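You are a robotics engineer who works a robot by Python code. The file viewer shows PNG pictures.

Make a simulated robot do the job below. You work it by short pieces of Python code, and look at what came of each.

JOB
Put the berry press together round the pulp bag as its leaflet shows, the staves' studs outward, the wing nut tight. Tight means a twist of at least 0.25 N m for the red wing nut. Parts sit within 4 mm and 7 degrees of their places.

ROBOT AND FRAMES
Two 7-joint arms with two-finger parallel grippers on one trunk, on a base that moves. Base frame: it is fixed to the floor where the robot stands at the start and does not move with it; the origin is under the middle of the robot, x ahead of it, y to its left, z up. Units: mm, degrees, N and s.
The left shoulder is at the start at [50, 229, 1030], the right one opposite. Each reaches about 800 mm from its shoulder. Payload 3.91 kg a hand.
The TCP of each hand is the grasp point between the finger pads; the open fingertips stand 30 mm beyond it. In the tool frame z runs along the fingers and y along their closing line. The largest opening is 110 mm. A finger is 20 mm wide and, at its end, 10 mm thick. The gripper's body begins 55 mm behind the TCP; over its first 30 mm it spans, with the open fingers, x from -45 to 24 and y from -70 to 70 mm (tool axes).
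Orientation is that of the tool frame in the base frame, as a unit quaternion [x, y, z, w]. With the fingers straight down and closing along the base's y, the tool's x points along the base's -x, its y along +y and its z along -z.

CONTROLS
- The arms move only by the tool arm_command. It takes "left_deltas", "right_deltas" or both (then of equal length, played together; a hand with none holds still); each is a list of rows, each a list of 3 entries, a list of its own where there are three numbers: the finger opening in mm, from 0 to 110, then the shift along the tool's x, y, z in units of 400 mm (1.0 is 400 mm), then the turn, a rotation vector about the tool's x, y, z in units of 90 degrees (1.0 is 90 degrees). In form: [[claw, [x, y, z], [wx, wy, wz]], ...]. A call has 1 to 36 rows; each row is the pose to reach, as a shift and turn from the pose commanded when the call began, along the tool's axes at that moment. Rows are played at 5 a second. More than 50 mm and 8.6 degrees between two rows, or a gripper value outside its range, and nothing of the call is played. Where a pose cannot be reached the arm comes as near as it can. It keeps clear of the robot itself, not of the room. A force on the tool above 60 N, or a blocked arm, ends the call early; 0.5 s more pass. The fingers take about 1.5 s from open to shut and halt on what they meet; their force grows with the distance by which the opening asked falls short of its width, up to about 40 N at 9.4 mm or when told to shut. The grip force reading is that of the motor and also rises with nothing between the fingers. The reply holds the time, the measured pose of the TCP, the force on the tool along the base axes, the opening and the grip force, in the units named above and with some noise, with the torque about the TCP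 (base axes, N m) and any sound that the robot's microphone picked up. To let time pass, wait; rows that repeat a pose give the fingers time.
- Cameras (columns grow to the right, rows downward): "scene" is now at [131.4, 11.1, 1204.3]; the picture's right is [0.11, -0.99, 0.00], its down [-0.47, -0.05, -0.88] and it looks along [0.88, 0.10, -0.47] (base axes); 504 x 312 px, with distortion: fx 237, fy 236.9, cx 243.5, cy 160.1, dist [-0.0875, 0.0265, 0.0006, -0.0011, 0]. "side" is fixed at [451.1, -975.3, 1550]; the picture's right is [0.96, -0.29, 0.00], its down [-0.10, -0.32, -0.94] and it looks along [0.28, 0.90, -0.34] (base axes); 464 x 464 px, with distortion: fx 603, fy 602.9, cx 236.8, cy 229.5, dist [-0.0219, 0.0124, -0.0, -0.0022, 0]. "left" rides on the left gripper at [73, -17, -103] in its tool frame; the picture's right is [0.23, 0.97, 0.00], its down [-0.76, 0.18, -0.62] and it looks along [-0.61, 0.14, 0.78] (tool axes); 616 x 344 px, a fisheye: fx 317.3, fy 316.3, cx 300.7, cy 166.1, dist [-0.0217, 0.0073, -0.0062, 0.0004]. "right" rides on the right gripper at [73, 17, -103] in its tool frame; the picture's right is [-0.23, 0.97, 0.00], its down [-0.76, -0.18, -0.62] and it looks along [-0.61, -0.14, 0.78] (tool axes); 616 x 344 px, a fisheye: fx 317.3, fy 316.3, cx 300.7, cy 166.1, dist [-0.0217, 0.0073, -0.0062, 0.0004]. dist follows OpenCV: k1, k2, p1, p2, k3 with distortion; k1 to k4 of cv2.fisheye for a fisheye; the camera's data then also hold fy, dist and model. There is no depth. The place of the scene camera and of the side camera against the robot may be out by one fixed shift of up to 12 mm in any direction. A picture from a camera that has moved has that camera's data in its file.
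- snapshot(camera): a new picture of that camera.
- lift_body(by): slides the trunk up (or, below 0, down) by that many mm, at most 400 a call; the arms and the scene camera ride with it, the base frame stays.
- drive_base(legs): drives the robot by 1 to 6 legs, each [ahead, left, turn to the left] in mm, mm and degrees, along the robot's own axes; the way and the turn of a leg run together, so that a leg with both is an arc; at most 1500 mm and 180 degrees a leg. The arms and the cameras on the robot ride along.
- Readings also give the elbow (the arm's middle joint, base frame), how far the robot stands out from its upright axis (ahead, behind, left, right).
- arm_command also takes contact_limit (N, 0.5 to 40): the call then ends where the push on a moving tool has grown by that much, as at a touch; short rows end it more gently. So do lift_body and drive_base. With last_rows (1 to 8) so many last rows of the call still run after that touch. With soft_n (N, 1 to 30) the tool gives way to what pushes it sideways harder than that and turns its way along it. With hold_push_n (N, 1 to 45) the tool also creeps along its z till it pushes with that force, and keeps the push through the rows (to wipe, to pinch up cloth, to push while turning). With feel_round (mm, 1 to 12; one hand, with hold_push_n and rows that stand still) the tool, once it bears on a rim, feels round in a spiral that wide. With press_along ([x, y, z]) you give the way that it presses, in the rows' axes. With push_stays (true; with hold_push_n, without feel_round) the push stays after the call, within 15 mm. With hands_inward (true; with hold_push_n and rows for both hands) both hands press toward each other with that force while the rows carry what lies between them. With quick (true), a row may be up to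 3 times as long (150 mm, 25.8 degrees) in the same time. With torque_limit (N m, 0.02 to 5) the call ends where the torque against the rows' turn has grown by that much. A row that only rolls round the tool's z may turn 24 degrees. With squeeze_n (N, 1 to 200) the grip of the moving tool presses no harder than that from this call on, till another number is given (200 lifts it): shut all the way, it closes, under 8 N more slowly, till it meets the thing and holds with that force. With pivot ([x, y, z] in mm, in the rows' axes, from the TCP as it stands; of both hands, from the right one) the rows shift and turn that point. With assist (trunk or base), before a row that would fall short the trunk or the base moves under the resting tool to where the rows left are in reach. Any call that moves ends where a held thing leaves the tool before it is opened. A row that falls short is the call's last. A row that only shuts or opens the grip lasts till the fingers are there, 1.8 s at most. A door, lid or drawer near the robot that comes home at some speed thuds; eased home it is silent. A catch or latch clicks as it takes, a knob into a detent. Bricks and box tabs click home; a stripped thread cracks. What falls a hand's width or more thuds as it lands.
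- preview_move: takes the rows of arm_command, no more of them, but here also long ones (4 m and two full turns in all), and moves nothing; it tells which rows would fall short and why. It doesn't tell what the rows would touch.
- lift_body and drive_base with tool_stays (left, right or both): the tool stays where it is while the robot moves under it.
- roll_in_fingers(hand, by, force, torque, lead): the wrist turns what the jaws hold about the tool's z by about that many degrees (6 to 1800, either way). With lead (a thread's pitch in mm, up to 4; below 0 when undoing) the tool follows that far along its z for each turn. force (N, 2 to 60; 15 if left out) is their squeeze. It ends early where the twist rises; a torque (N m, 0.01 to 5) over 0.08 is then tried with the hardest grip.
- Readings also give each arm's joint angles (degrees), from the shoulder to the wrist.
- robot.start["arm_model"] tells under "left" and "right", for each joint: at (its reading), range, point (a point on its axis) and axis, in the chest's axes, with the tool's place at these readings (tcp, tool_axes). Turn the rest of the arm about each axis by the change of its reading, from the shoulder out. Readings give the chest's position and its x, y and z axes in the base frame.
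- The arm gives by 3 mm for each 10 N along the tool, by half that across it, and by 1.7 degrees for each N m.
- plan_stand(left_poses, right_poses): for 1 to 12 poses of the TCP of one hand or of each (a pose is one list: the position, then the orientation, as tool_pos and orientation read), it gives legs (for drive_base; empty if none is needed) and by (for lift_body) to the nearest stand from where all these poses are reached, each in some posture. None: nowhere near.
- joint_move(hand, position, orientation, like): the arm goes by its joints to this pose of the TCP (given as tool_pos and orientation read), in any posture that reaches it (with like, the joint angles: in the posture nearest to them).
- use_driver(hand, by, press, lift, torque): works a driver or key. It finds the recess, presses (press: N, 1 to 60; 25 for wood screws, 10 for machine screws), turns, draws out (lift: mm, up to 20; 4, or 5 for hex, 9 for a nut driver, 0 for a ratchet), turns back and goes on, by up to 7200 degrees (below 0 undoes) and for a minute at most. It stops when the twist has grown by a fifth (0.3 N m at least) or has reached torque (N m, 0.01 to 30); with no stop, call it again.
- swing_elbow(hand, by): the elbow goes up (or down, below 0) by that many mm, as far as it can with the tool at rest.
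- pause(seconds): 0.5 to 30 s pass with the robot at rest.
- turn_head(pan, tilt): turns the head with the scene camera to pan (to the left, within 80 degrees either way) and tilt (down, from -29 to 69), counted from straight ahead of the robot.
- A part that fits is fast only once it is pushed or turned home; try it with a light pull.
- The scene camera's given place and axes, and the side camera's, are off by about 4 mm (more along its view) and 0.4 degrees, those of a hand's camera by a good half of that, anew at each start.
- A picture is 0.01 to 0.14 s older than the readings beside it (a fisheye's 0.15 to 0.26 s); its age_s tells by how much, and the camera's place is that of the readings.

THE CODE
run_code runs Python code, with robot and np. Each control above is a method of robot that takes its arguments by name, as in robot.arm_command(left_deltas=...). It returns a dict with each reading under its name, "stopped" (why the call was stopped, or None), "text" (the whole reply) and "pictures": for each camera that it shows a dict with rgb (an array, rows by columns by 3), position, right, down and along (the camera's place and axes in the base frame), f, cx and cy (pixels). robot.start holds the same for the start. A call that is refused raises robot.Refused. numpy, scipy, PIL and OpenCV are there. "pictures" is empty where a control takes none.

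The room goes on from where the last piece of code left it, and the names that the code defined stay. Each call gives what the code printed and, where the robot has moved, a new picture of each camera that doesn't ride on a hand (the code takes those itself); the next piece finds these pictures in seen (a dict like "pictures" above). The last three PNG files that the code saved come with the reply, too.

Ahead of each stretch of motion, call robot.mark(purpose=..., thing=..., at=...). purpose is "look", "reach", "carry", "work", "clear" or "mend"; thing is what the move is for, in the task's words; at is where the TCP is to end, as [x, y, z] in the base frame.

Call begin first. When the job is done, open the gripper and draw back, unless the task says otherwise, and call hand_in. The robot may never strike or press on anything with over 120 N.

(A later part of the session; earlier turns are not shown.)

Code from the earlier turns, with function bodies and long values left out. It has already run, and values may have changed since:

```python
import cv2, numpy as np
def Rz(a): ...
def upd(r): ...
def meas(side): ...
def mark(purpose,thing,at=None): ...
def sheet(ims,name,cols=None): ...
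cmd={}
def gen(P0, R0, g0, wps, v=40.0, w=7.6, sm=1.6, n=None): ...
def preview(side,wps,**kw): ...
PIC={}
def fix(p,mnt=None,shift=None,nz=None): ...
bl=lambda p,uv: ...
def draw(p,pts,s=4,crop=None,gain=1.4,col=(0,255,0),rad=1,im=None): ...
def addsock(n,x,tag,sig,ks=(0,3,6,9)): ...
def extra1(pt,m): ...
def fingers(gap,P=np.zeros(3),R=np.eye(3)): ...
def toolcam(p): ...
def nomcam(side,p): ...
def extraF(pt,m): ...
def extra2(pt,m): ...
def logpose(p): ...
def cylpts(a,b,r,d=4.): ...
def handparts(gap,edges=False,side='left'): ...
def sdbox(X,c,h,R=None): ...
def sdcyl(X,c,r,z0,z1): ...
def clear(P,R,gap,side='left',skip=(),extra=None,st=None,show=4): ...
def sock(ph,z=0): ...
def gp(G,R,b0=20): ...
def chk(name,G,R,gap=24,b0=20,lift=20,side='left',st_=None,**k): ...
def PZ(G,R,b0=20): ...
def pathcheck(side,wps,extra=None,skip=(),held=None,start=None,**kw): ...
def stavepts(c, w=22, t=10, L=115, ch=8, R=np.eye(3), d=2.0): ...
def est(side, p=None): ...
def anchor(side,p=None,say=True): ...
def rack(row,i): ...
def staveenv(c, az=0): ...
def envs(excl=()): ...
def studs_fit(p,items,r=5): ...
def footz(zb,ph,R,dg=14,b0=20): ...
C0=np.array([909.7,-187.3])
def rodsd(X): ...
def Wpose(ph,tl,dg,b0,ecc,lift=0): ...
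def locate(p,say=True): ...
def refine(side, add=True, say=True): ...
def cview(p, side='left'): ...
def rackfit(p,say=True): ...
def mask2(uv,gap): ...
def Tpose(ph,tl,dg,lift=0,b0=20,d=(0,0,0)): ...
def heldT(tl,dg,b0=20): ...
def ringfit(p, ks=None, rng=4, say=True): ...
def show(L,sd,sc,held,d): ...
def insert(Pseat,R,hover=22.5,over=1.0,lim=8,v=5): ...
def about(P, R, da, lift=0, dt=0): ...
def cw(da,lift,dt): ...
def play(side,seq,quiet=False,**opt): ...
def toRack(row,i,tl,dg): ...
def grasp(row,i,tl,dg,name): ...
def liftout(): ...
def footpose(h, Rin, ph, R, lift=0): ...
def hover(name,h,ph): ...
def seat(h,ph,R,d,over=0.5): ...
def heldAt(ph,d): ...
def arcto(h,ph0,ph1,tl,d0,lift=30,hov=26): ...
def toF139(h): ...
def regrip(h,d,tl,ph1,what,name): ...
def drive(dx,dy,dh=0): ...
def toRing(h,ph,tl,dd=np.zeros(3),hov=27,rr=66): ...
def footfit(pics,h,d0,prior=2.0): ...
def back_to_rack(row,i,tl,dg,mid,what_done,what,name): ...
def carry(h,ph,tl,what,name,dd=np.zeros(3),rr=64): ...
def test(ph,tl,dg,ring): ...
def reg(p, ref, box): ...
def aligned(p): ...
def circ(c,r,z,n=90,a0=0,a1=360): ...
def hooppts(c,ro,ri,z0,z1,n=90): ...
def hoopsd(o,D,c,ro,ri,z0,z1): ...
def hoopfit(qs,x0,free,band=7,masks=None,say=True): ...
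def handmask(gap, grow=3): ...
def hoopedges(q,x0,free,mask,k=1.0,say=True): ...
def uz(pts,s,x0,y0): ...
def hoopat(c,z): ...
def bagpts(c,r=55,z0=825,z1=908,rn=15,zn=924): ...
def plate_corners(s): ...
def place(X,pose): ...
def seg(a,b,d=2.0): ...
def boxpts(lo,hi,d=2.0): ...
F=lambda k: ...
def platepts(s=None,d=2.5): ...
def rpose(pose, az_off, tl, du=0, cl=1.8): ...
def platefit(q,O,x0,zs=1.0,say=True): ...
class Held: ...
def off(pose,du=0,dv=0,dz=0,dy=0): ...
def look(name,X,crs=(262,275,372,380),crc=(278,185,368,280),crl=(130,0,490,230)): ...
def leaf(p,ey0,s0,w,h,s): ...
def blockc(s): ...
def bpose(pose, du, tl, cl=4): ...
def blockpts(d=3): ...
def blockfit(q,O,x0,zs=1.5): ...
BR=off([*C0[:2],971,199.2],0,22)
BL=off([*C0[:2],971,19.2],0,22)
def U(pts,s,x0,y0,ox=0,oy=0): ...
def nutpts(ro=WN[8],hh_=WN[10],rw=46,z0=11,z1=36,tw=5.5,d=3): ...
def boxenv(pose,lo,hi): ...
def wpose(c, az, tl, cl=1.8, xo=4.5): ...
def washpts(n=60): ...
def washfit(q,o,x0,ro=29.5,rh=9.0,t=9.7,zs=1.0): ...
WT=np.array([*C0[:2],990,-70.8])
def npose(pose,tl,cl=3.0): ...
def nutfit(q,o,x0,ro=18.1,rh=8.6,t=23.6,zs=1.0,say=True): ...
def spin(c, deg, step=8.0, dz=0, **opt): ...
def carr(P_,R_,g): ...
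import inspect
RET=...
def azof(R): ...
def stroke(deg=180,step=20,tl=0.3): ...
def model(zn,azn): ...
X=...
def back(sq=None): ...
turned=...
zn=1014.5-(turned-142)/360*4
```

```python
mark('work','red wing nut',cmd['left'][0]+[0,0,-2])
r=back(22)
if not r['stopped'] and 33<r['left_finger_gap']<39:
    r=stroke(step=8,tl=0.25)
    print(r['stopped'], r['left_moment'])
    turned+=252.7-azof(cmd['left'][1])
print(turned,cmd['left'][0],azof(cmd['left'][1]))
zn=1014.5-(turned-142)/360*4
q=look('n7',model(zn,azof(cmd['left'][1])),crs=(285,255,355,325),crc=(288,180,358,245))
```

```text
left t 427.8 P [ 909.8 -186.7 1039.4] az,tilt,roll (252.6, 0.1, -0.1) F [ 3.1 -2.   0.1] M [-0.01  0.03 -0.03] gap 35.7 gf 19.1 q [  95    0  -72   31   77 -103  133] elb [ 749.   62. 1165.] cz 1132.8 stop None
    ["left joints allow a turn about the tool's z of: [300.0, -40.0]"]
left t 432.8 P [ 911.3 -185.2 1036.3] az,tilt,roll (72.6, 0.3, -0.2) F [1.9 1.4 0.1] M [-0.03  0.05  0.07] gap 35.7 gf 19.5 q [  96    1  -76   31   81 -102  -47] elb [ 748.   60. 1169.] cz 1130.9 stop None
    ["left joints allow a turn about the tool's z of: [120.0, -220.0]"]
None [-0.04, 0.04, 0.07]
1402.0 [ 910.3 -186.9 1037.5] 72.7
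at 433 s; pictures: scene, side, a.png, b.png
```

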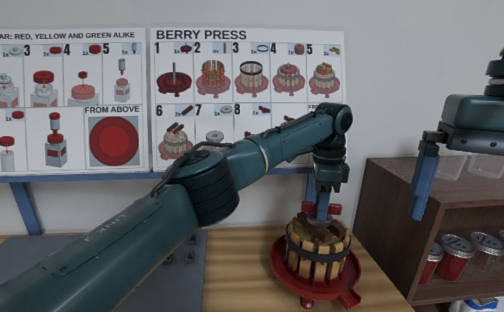

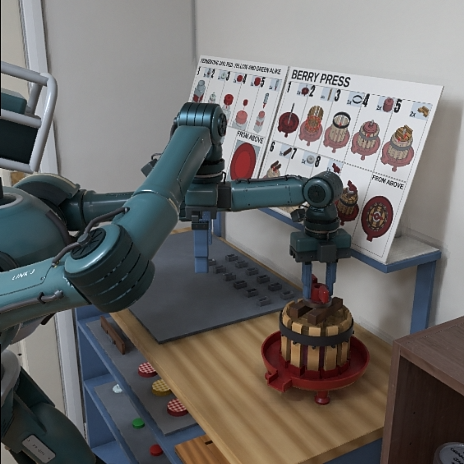

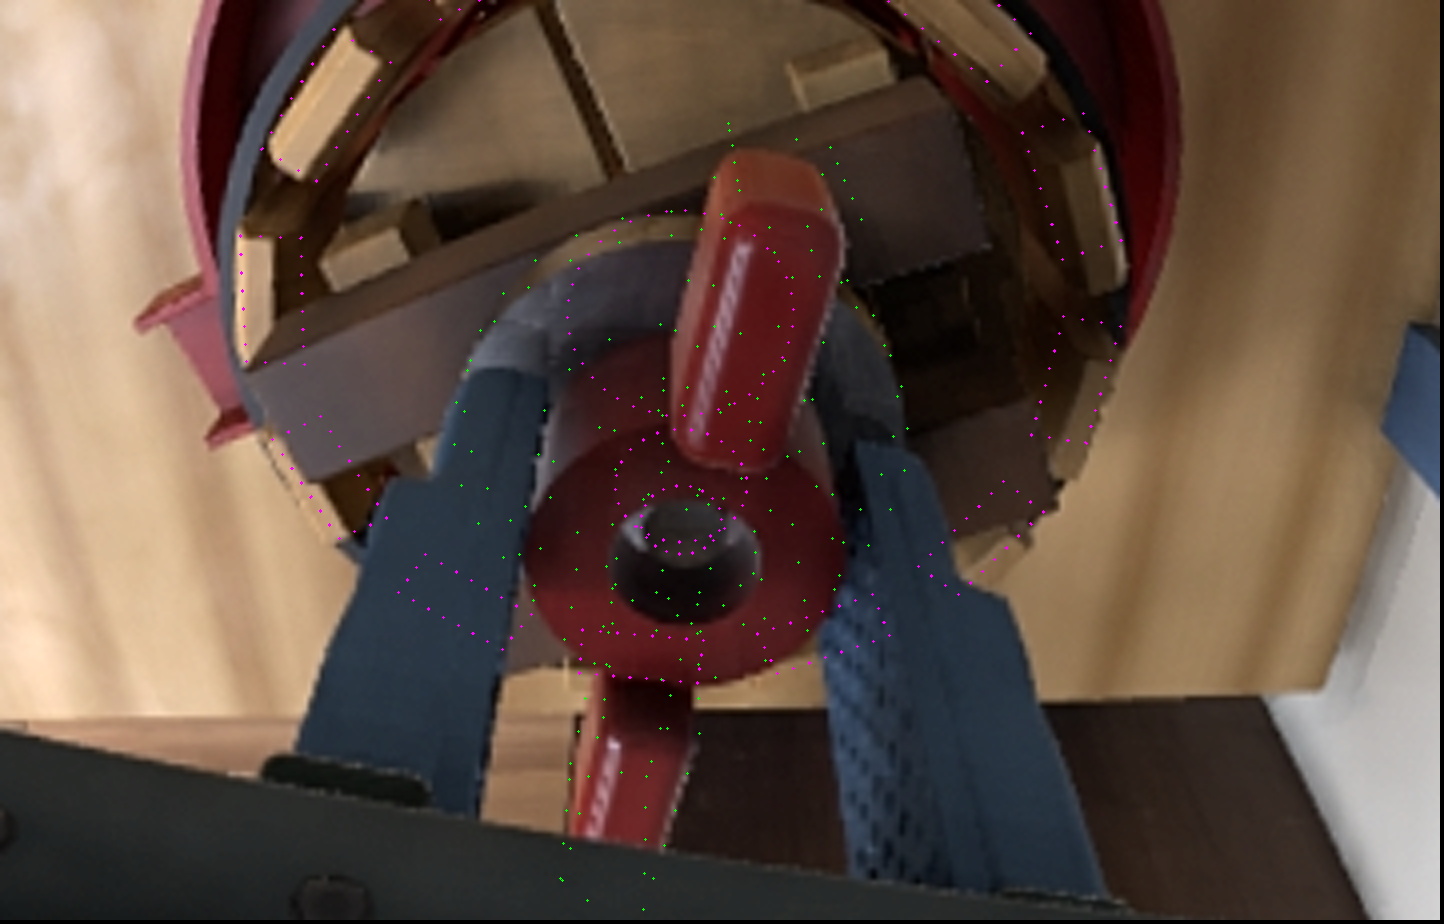

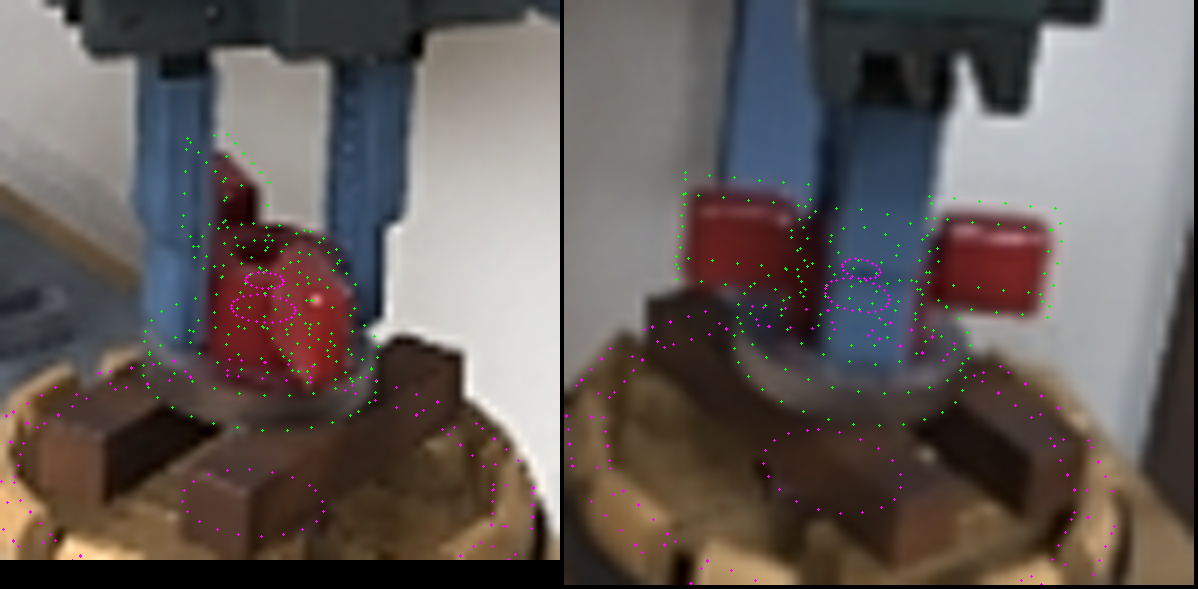

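```python
mark('work','red wing nut',cmd['left'][0]+[0,0,-2])
r=back(22)
if not r['stopped'] and 33<r['left_finger_gap']<39:
    r=stroke(step=8,tl=0.25)
    print(r['stopped'], r['left_moment'])
    turned+=252.7-azof(cmd['left'][1])
print(turned,cmd['left'][0],azof(cmd['left'][1]))
zn=1014.5-(turned-142)/360*4
q=look('n8',model(zn,azof(cmd['left'][1])),crs=(285,255,355,325),crc=(288,180,358,245))
```

```text
left t 438.7 P [ 910.2 -186.8 1036.9] az,tilt,roll (252.6, 0.2, 0.0) F [ 3.3 -2.2  0.1] M [ 0.07  0.01 -0.01] gap 35.7 gf 19.7 q [  94    0  -71   31   76 -104  133] elb [ 752.   57. 1164.] cz 1132.7 stop None
    ["left joints allow a turn about the tool's z of: [300.0, -40.0]"]
left t 440.8 P [ 908.4 -188.2 1036. ] az,tilt,roll (201.7, 0.2, 0.1) F [ 0.5 -1.7  1.3] M [ 0.12 -0.04  0.02] gap 35.3 gf 19.7 q [  95    0  -73   32   78 -103   82] elb [ 752.   58. 1163.] cz 1132.0 stop stopped in row 8 (left hand): the torque grew by the amount asked; the commanded pose is now the measured one
    ["left joints allow a turn about the tool's z of: [250.0, -90.0]", 'stopped in row 8 (left hand): the torque grew by the amount asked; the commanded pose is now the measured one']
stopped in row 8 (left hand): the torque grew by the amount asked; the commanded pose is now the measured one [0.13, -0.01, 0.02]
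1452.9 [ 910.3  -186.9  1036.93] 201.8
at 441 s; pictures: scene, side, a.png, b.png
```

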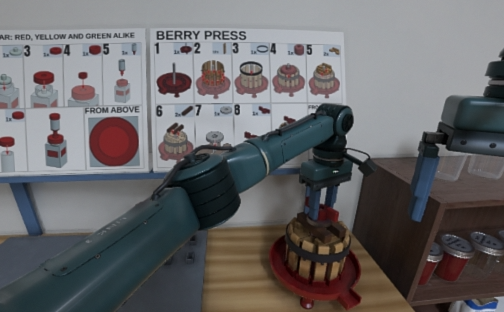

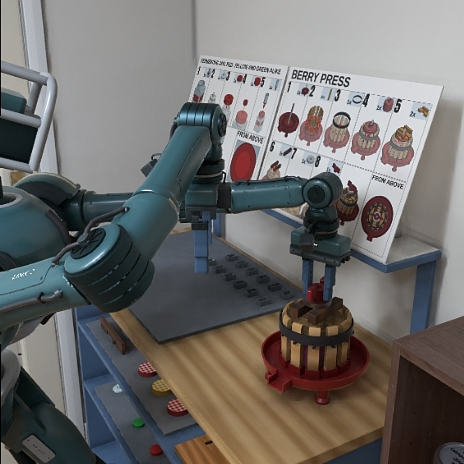

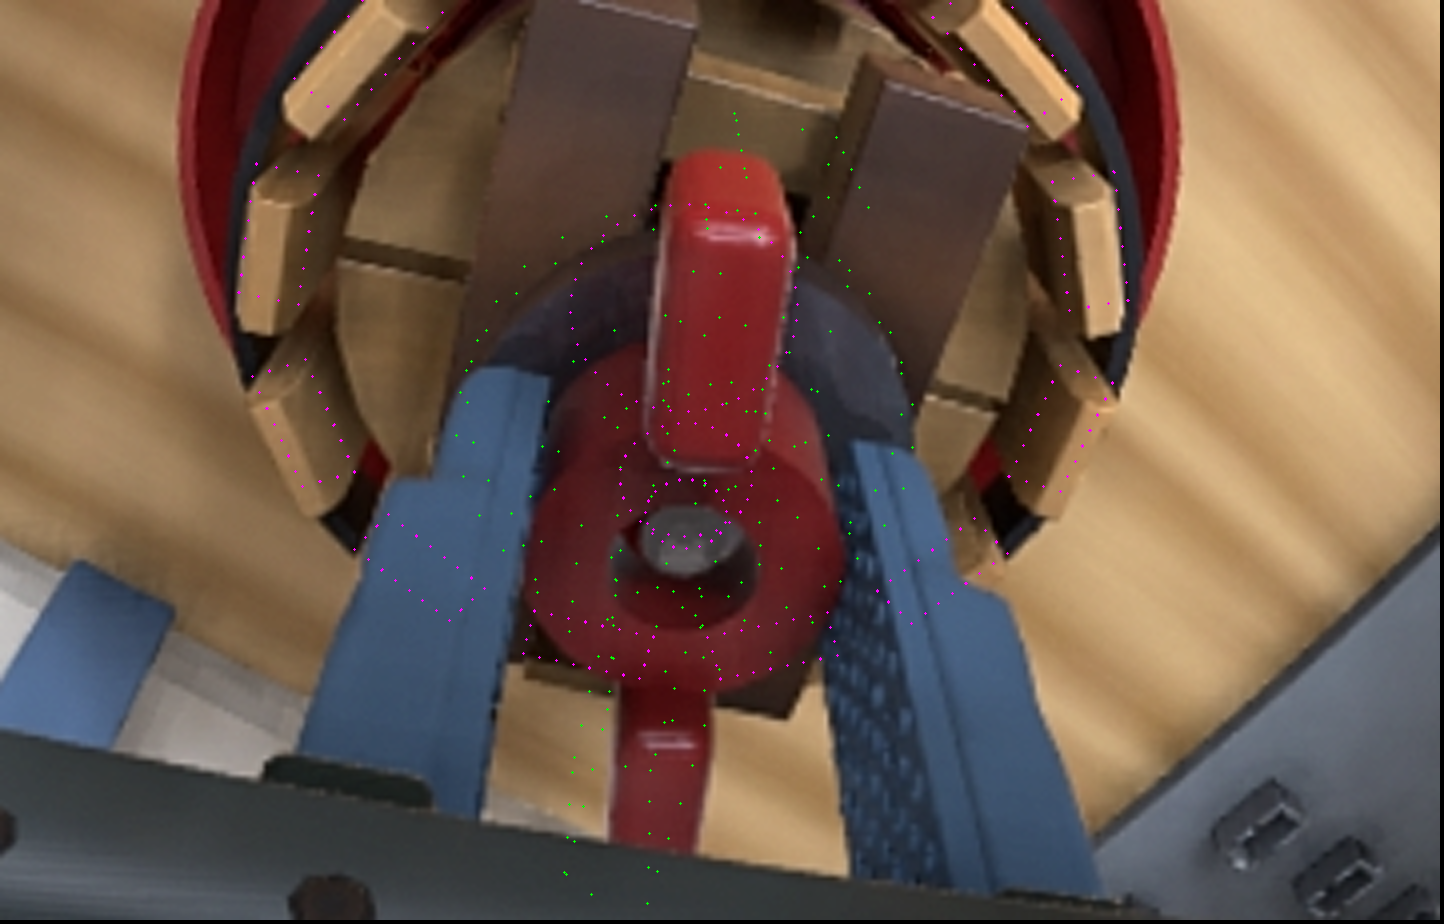

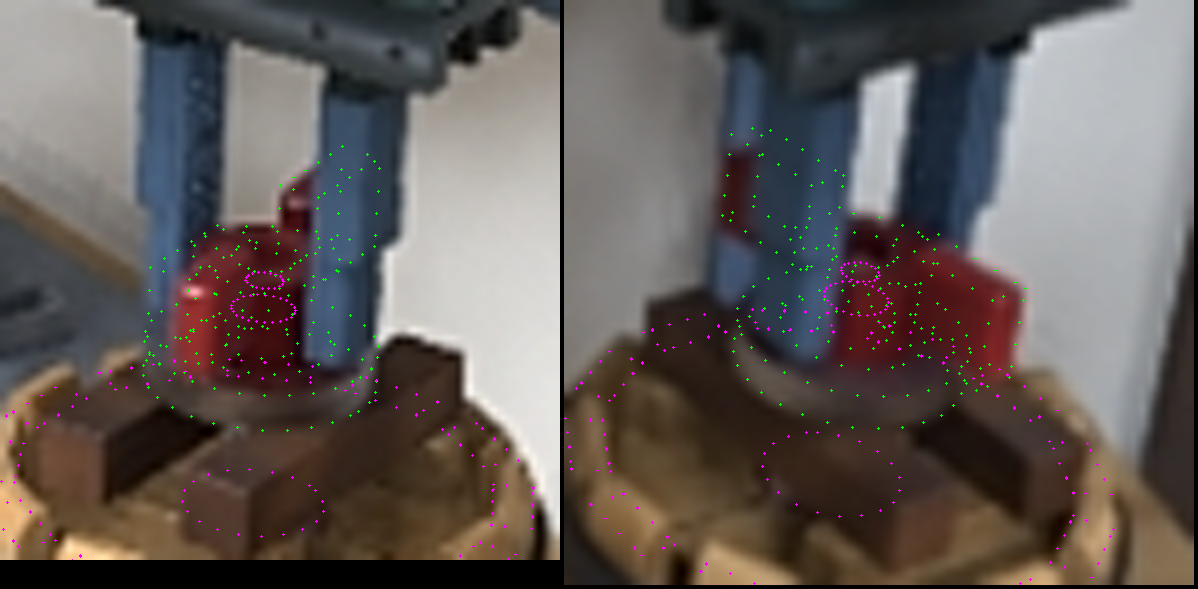

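```python
mark('work','red wing nut',cmd['left'][0])
P,R=cmd['left']
seq=[(P,Rz(-0.5*k)@R,0) for k in range(1,17)]
r=play('left',seq,torque_limit=0.38)
print(r['stopped'], r['left_moment'], azof(cmd['left'][1])); print([l for l in r['text'].split('\n') if 'sound' in l.lower() or 'crack' in l.lower()])
q=look('n9',model(999.9,209),crs=(285,255,355,325),crc=(288,180,358,245))
```

```text
left t 445.4 P [ 908.5 -188.  1036.1] az,tilt,roll (194.2, 0.2, -0.1) F [-0.6  1.6  0.7] M [-0.    0.04  0.15] gap 35.2 gf 20.1 q [  95    0  -73   32   78 -103   75] elb [ 750.   62. 1163.] cz 1132.0 stop None
    ["left joints allow a turn about the tool's z of: [240.0, -100.0]"]
None [-0.01, 0.04, 0.15] 193.8
[]
at 445 s; pictures: scene, side, a.png, b.png
```

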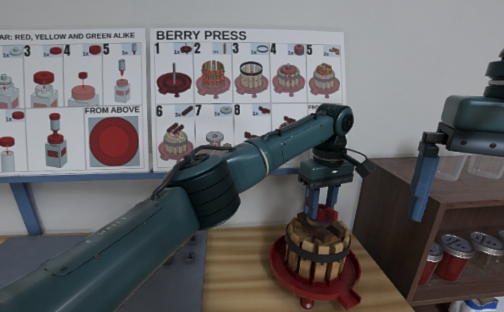

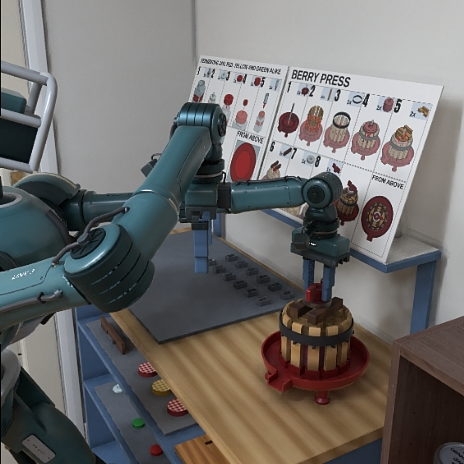

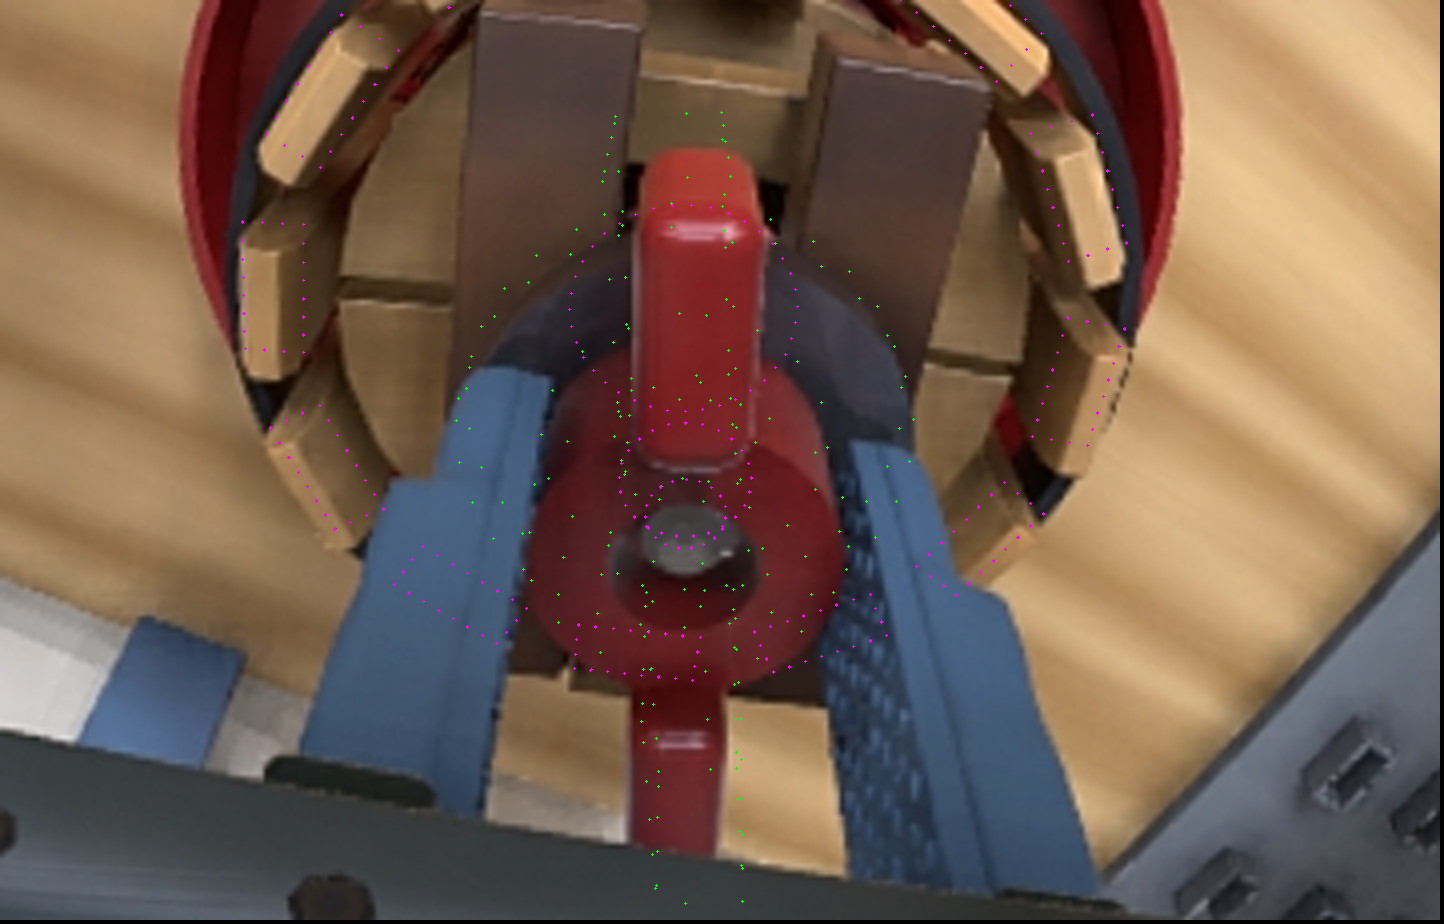

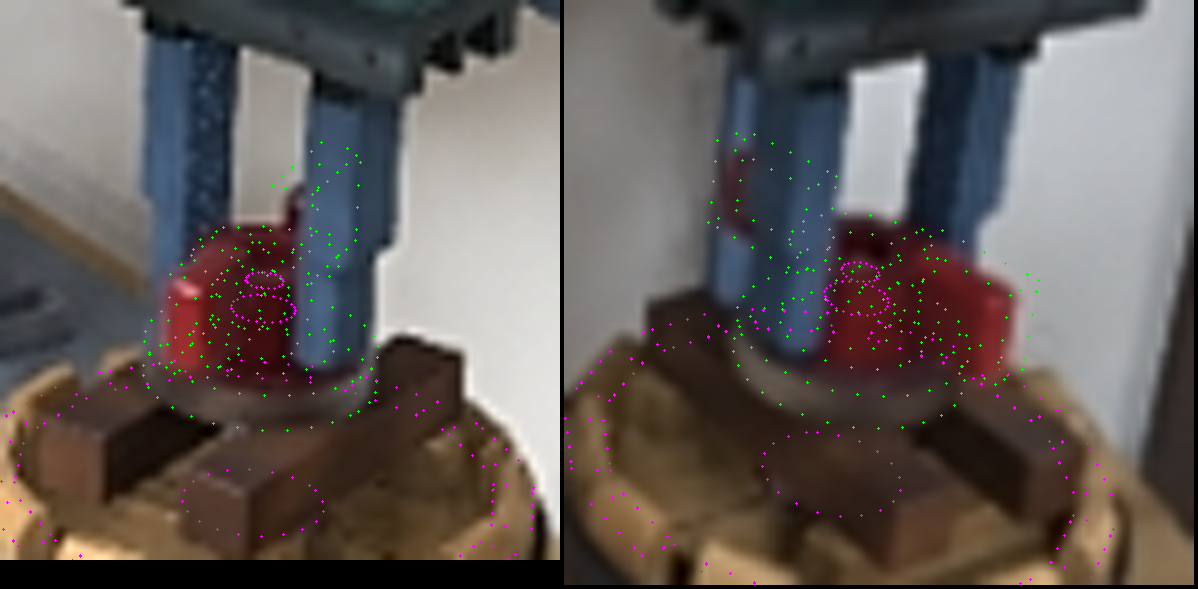

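```python
mark('work','red wing nut',cmd['left'][0])
P,R=cmd['left']
r=play('left',[(P,R,0)],squeeze_n=200)
m0=r['left_moment'][2]; print('m0',m0)
tl=float(np.clip(0.42-max(m0,0),0.25,0.42))
seq=[(P+[0,0,-4*k/360],Rz(-1.0*k)@R,0) for k in range(1,25)]
r=play('left',seq,torque_limit=tl)
print(tl,r['stopped'], r['left_moment'], azof(cmd['left'][1])); print([l for l in r['text'].split('\n') if 'sound' in l.lower() or 'crack' in l.lower()])
q=look('n10',model(999.9,azof(cmd['left'][1])+11),crs=(285,255,355,325),crc=(288,180,358,245))
```

```text
left t 445.9 P [ 908.5 -188.  1036.1] az,tilt,roll (194.0, 0.1, -0.0) F [-0.1 -0.3  0.4] M [ 0.02 -0.04  0.17] gap 34.7 gf 38.7 q [  95    1  -73   32   78 -103   75] elb [ 750.   62. 1163.] cz 1132.0 stop None
    ["left joints allow a turn about the tool's z of: [240.0, -100.0]"]
m0 0.17
left t 448.5 P [ 908.4 -187.8 1036. ] az,tilt,roll (187.4, 0.2, -0.0) F [-1.   1.   0.1] M [-0.12 -0.38  0.04] gap 34.6 gf 37.6 q [  95    1  -73   32   77 -103   68] elb [ 752.   62. 1164.] cz 1132.0 stop stopped in row 8 (left hand): the torque grew by the amount asked; the commanded pose is now the measured one
    ["left joints allow a turn about the tool's z of: [240.0, -100.0]", 'stopped in row 8 (left hand): the torque grew by the amount asked; the commanded pose is now the measured one']
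0.25 stopped in row 8 (left hand): the torque grew by the amount asked; the commanded pose is now the measured one [-0.03, -0.4, 0.04] 187.4
[]
at 448 s; pictures: scene, side, a.png, b.png
```

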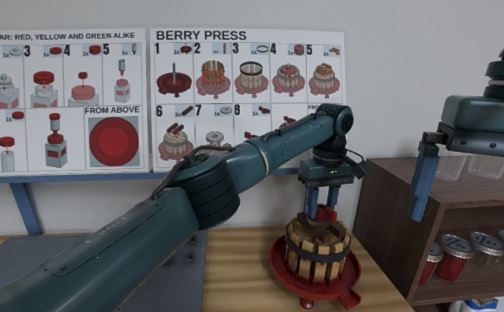

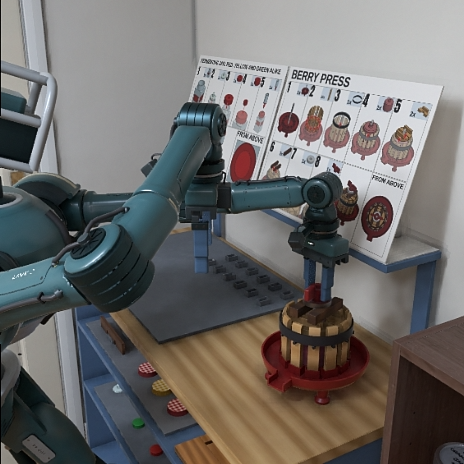

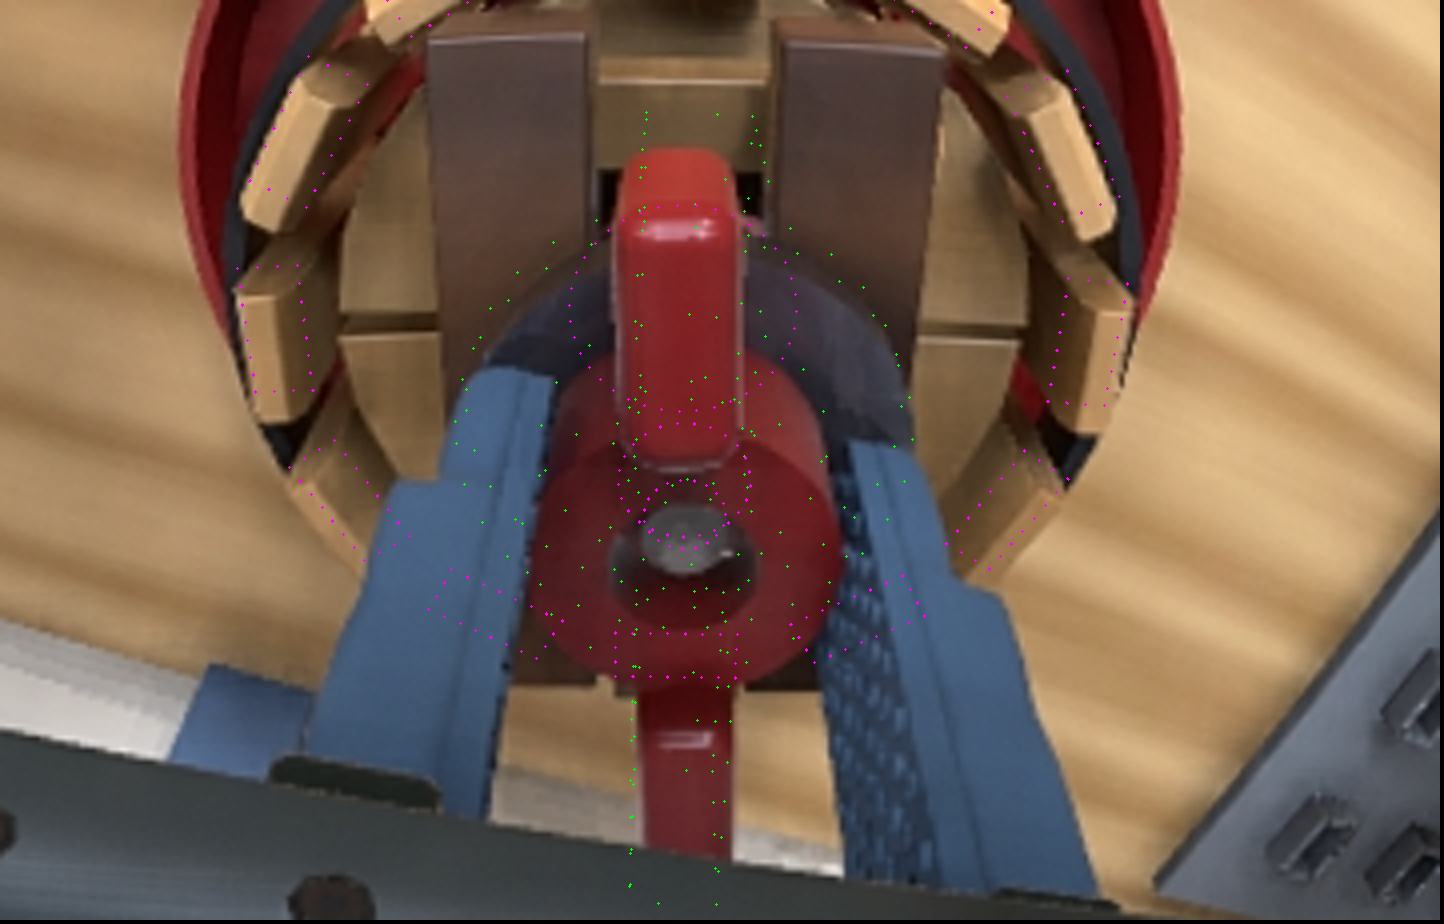

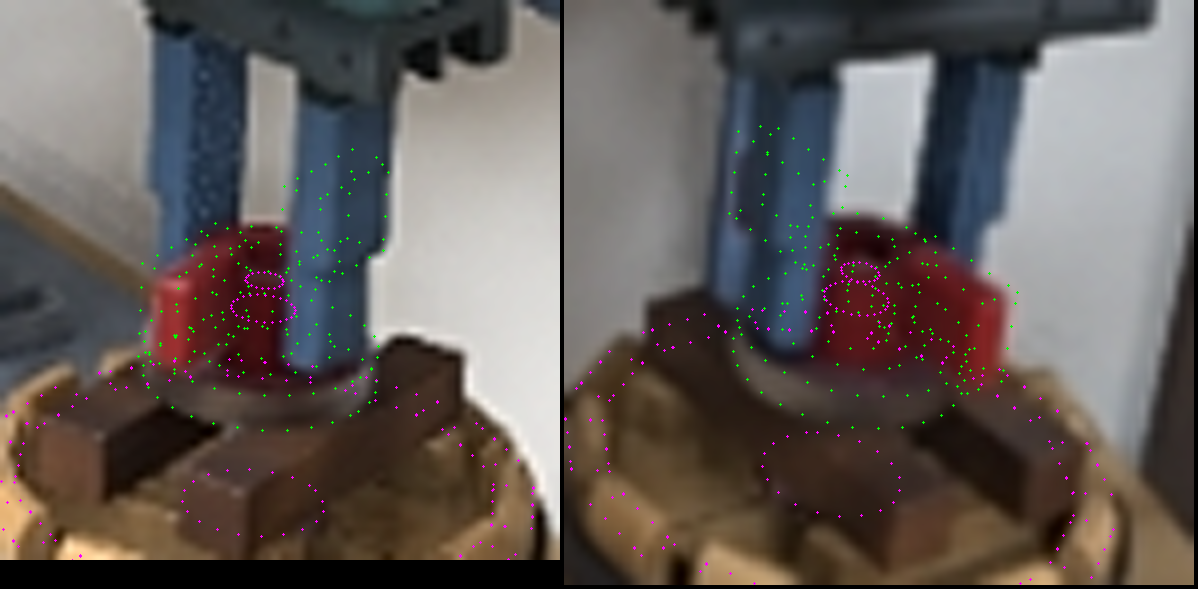

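```python
mark('work','red wing nut',cmd['left'][0])
P,R=cmd['left']
seq=[(P,Rz(-0.75*k)@R,0) for k in range(1,13)]
r=play('left',seq,torque_limit=0.35)
print(r['stopped'], r['left_moment'], azof(cmd['left'][1])); print([l for l in r['text'].split('\n') if 'sound' in l.lower() or 'crack' in l.lower()])
q=look('n11',model(999.9,201),crs=(285,255,355,325),crc=(288,180,358,245))
from PIL import Image
ims=[draw(fix(PIC['sd'+n]),np.zeros((1,3)),10,(295,272,345,312),1) for n in ('n8','n9','n10','n11')]
sheet(ims,'c.png')
```

```text
left t 449.4 P [ 908.5 -187.9 1036. ] az,tilt,roll (186.7, 0.2, -0.0) F [ 1.8  0.5 -0.5] M [ 0.22  0.42 -0.11] gap 34.6 gf 37.8 q [  94    1  -72   32   77 -103   68] elb [ 752.   62. 1164.] cz 1132.0 stop stopped in row 3 (left hand): the torque grew by the amount asked; the commanded pose is now the measured one
    ["left joints allow a turn about the tool's z of: [240.0, -100.0]", 'stopped in row 3 (left hand): the torque grew by the amount asked; the commanded pose is now the measured one']
stopped in row 3 (left hand): the torque grew by the amount asked; the commanded pose is now the measured one [0.12, 0.46, -0.11] 186.7
[]
at 449 s; pictures: scene, side, a.png, b.png
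```

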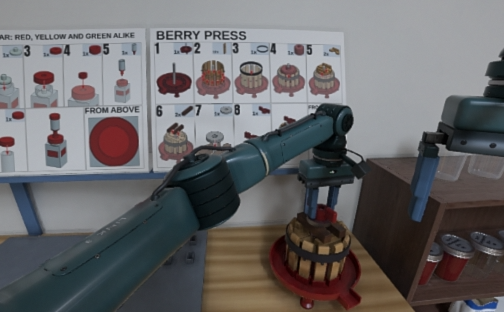

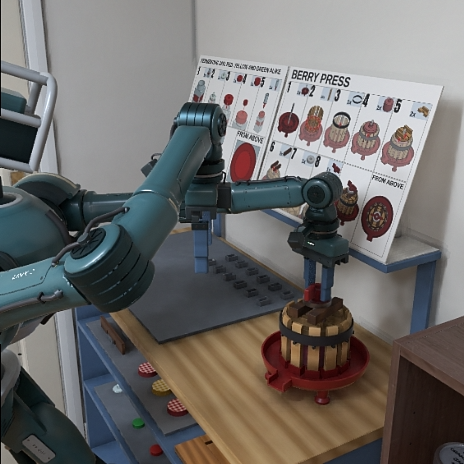

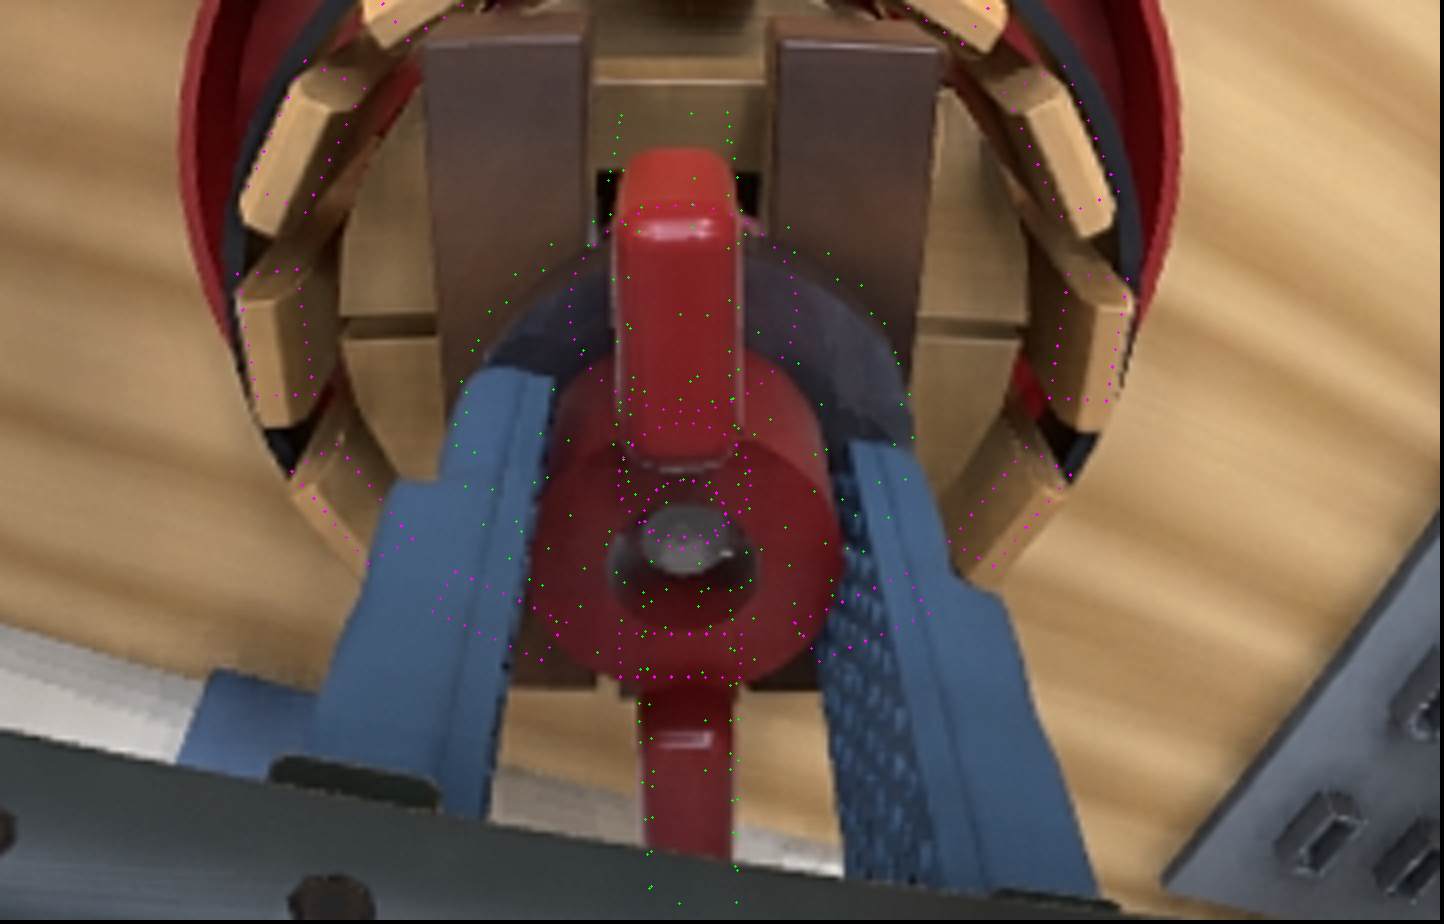

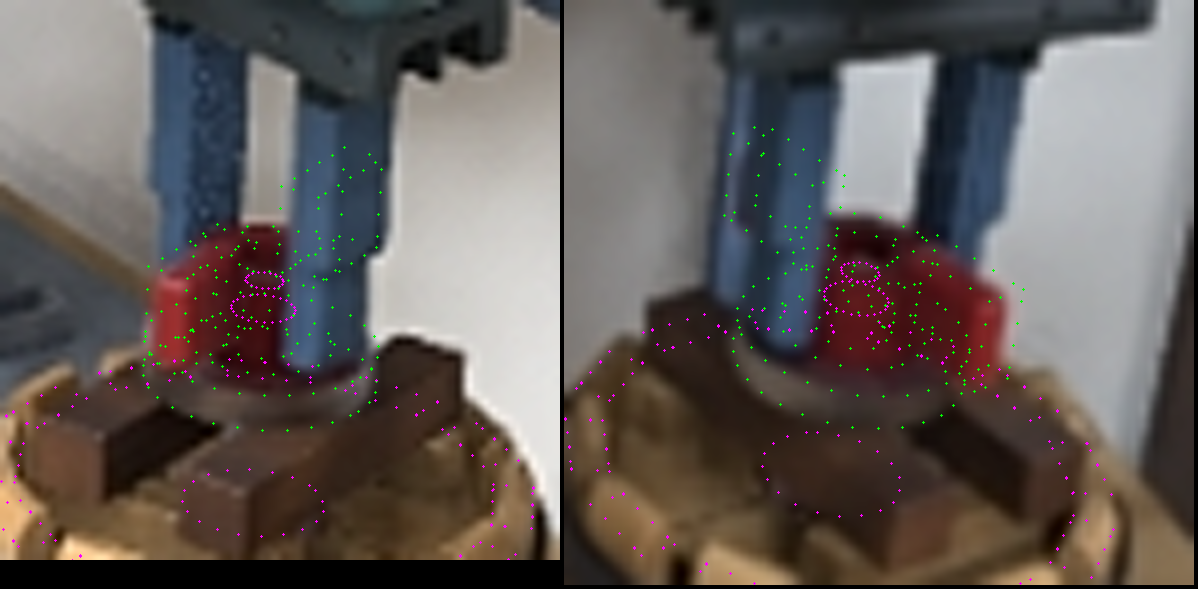

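```python
s=robot.snapshot(camera='left'); print([k for k in s.keys()]); print(s['text'][:600])
for i in range(4):
    r=upd(robot.pause(seconds=0.5)); print(r['time'],r['left_force'],r['left_moment'],r.get('left_mean force'),r['left_finger_gap'],r['left_grip_force'],r['left_joint angles'][-1])
print(r['text'])
```

```text
['stopped', 'text', 'taken', 'pictures']
taken
450.0 [2.8, 0.2, 0.3] [0.13, 0.5, -0.07] [-0.05, -0.03, -0.08] 34.6 37.4 67.7
450.5 [1.1, -0.3, 1.2] [0.23, 0.36, -0.07] [0.7, 0.18, -0.19] 34.6 37.0 67.7
451.0 [-0.8, -0.4, -0.1] [0.07, -0.19, 0.0] [0.34, -0.07, 0.19] 34.6 37.8 67.7
451.5 [-2.1, 1.3, 1.3] [-0.09, -0.4, -0.01] [0.7, -0.23, 0.41] 34.6 37.9 67.7
time: 451.5
left_tool_pos: [927.5, 19.7, 1036.0]
left_orientation: [-0.171, 0.985, 0.0, 0.002]
left_force: [-2.1, 1.3, 1.3]
left_mean force: [0.7, -0.23, 0.41]
left_moment: [-0.09, -0.4, -0.01]
left_finger_gap: 34.6
left_grip_force: 37.9
left_joint angles: [94.5, 0.6, -72.5, 32.2, 77.3, -103.1, 67.7]
left_elbow: [719.6, 228.1, 1163.7]
right_tool_pos: [669.6, -85.1, 1192.8]
right_orientation: [0.15, 0.989, 0.001, -0.001]
right_force: [-0.2, 0.2, 0.1]
right_mean force: [0.02, -0.49, 0.09]
right_moment: [0.0, 0.04, 0.03]
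right_finger_gap: 110.1
right_grip_force: 0.0
right_joint angles: [114.1, 26.9, -75.0, 91.8, -65.6, 113.8, -107.0]
right_elbow: [502.9, -299.1, 1253.3]
trunk travel left (down, up): [-352.0, 151.0]
robot x, y, heading: [312.0, 128.3, -17.2]
stands out: [673.0, 295.0, 295.0, 419.0]
chest position: [311.9, 129.3, 1132.0]
chest axes: [[0.9553, -0.2955, 0.0], [0.2955, 0.9553, 0.0], [0.0, 0.0, 1.0]]
head pan, tilt: [25.0, 20.0]
at 451 s; pictures: scene, side
```

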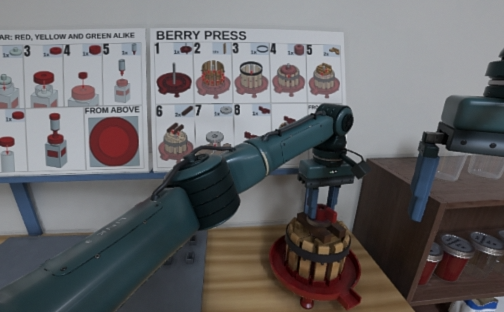

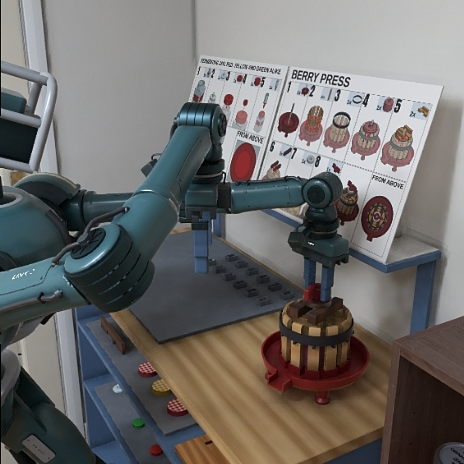

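```python
mark('work','red wing nut',cmd['left'][0])
P,R=cmd['left']
r=play('left',[(P,Rz(-a)@R,0) for a in (0.4,0.8,1.2)])
print(r['time'],r['left_moment'],r['left_joint angles'][-1])
for i in range(3):
    r=upd(robot.pause(seconds=0.5)); print(r['time'],r['left_force'],r['left_moment'],r['left_joint angles'][-1], azof(meas('left')[1]), azof(cmd['left'][1]))
print([l for l in r['text'].split('\n') if 'sound' in l.lower() or 'crack' in l.lower()])
q=look('n12',model(999.9,201),crs=(285,255,355,325),crc=(288,180,358,245))
```

```text
left t 452.3 P [ 908.5 -187.8 1036. ] az,tilt,roll (186.7, 0.1, -0.1) F [-3.4  1.4  0.1] M [-0.09 -0.11  0.37] gap 34.6 gf 37.1 q [  95    0  -72   32   77 -103   67] elb [ 751.   61. 1163.] cz 1132.0 stop None
    ["left joints allow a turn about the tool's z of: [240.0, -100.0]"]
452.3 [-0.06, -0.13, 0.37] 67.2
452.8 [-4.6, 0.7, 0.1] [0.02, -0.08, 0.41] 67.2 186.3 185.5
453.3 [-4.5, 0.4, 0.0] [-0.02, -0.02, 0.3] 67.1 186.3 185.5
453.8 [-3.5, 0.2, -0.1] [-0.03, 0.03, 0.24] 67.0 186.3 185.5
[]
at 454 s; pictures: scene, side, a.png, b.png
```

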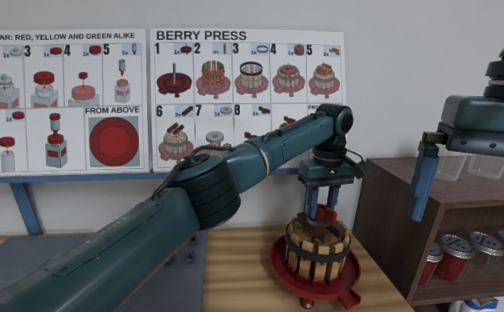

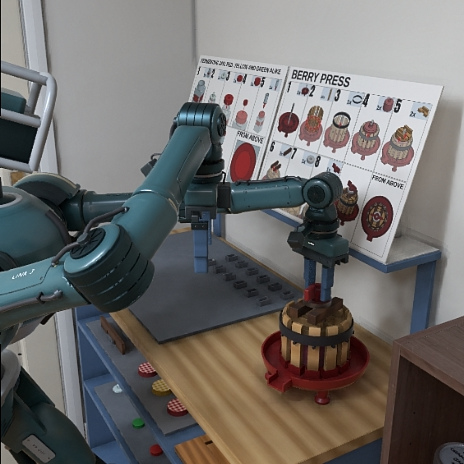

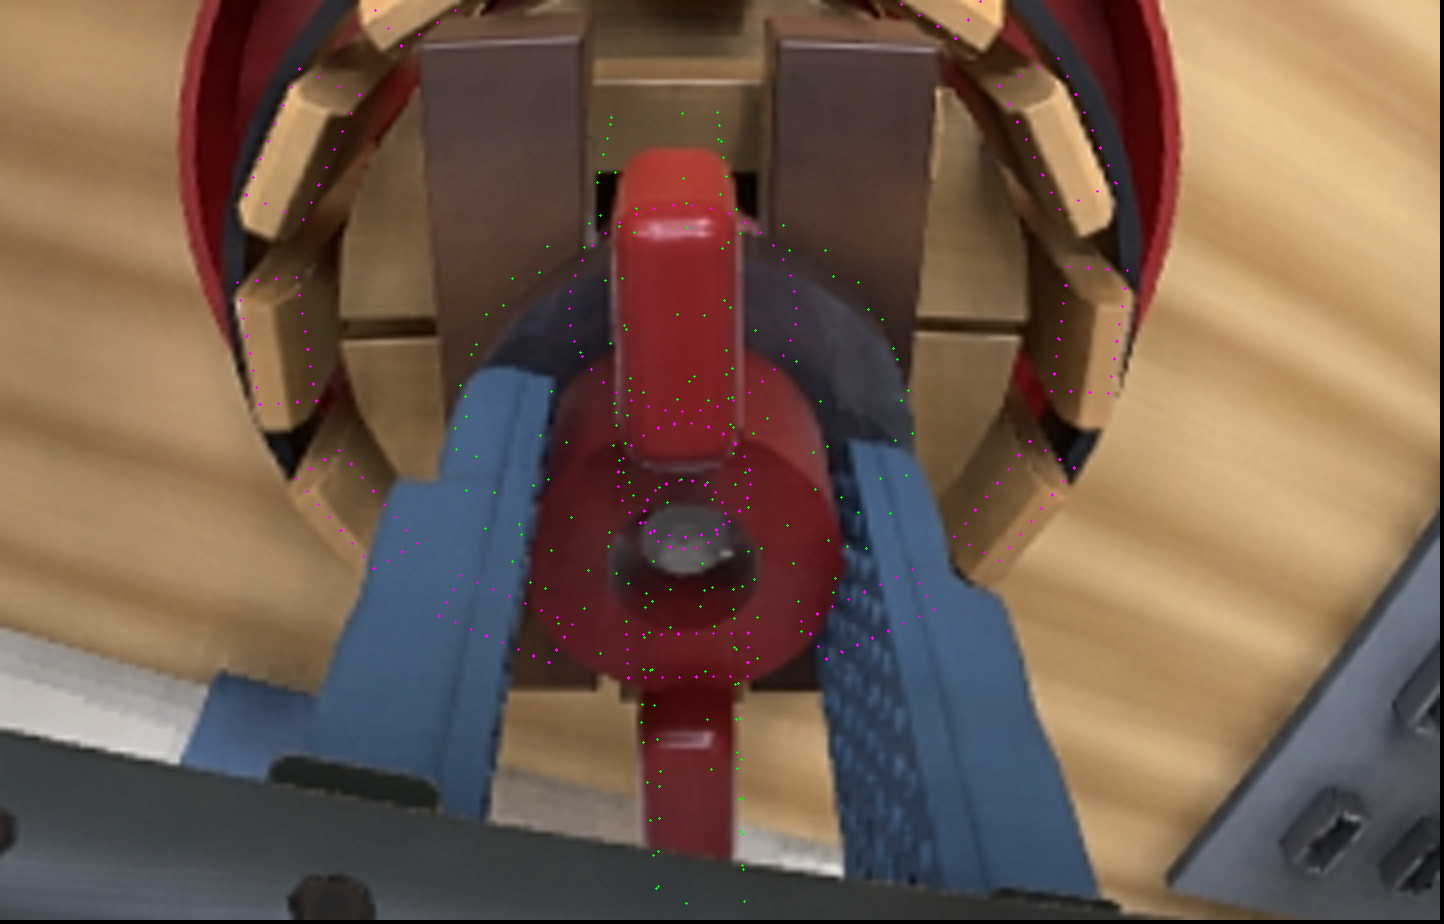

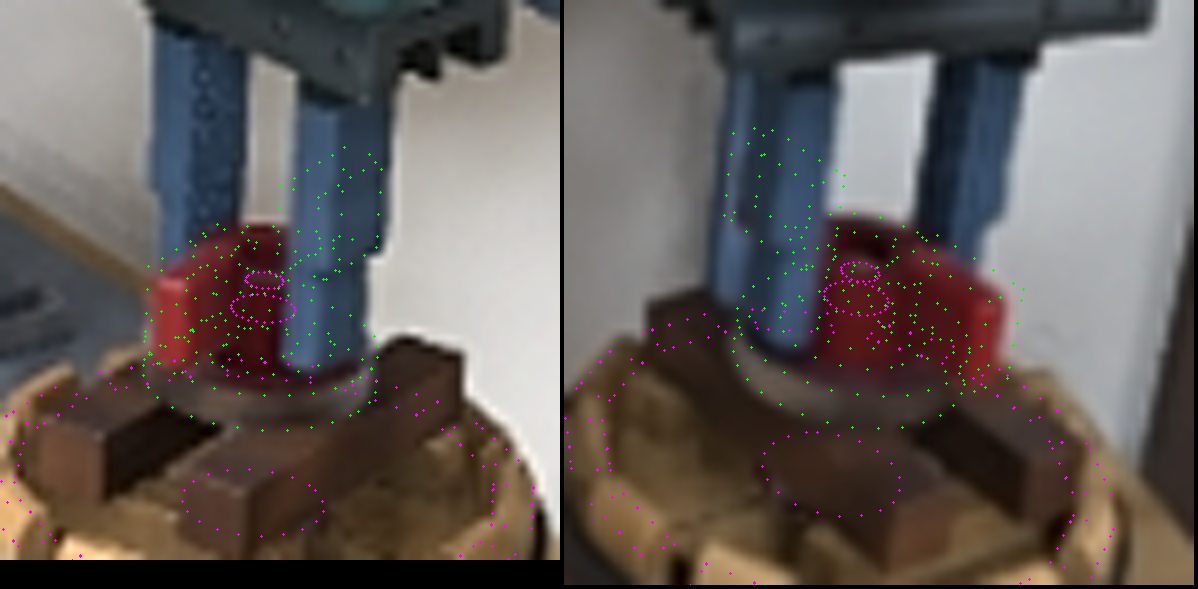

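```python
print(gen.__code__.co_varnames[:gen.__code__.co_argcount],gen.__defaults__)
P,R=cmd['left']
wps=[(P+[0,0,55],R,70),(np.array([830,-130,1150.]),R,100)]
seq=pathcheck('left',wps,start=(P,R,62))
for p,_,g in seq: print(p.round(0),round(g))
print(preview('left',[(P,R,62)]+seq) if True else '')
```

```text
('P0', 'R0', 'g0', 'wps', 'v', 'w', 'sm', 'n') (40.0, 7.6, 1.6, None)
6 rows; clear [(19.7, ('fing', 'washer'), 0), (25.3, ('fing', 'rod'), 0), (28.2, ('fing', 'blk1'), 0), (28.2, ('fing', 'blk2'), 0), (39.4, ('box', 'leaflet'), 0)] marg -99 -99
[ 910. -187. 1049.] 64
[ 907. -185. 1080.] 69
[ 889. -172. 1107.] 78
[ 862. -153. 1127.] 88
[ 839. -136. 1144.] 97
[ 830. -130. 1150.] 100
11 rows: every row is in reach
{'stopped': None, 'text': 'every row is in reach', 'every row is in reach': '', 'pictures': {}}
at 454 s; pictures: scene, side
```

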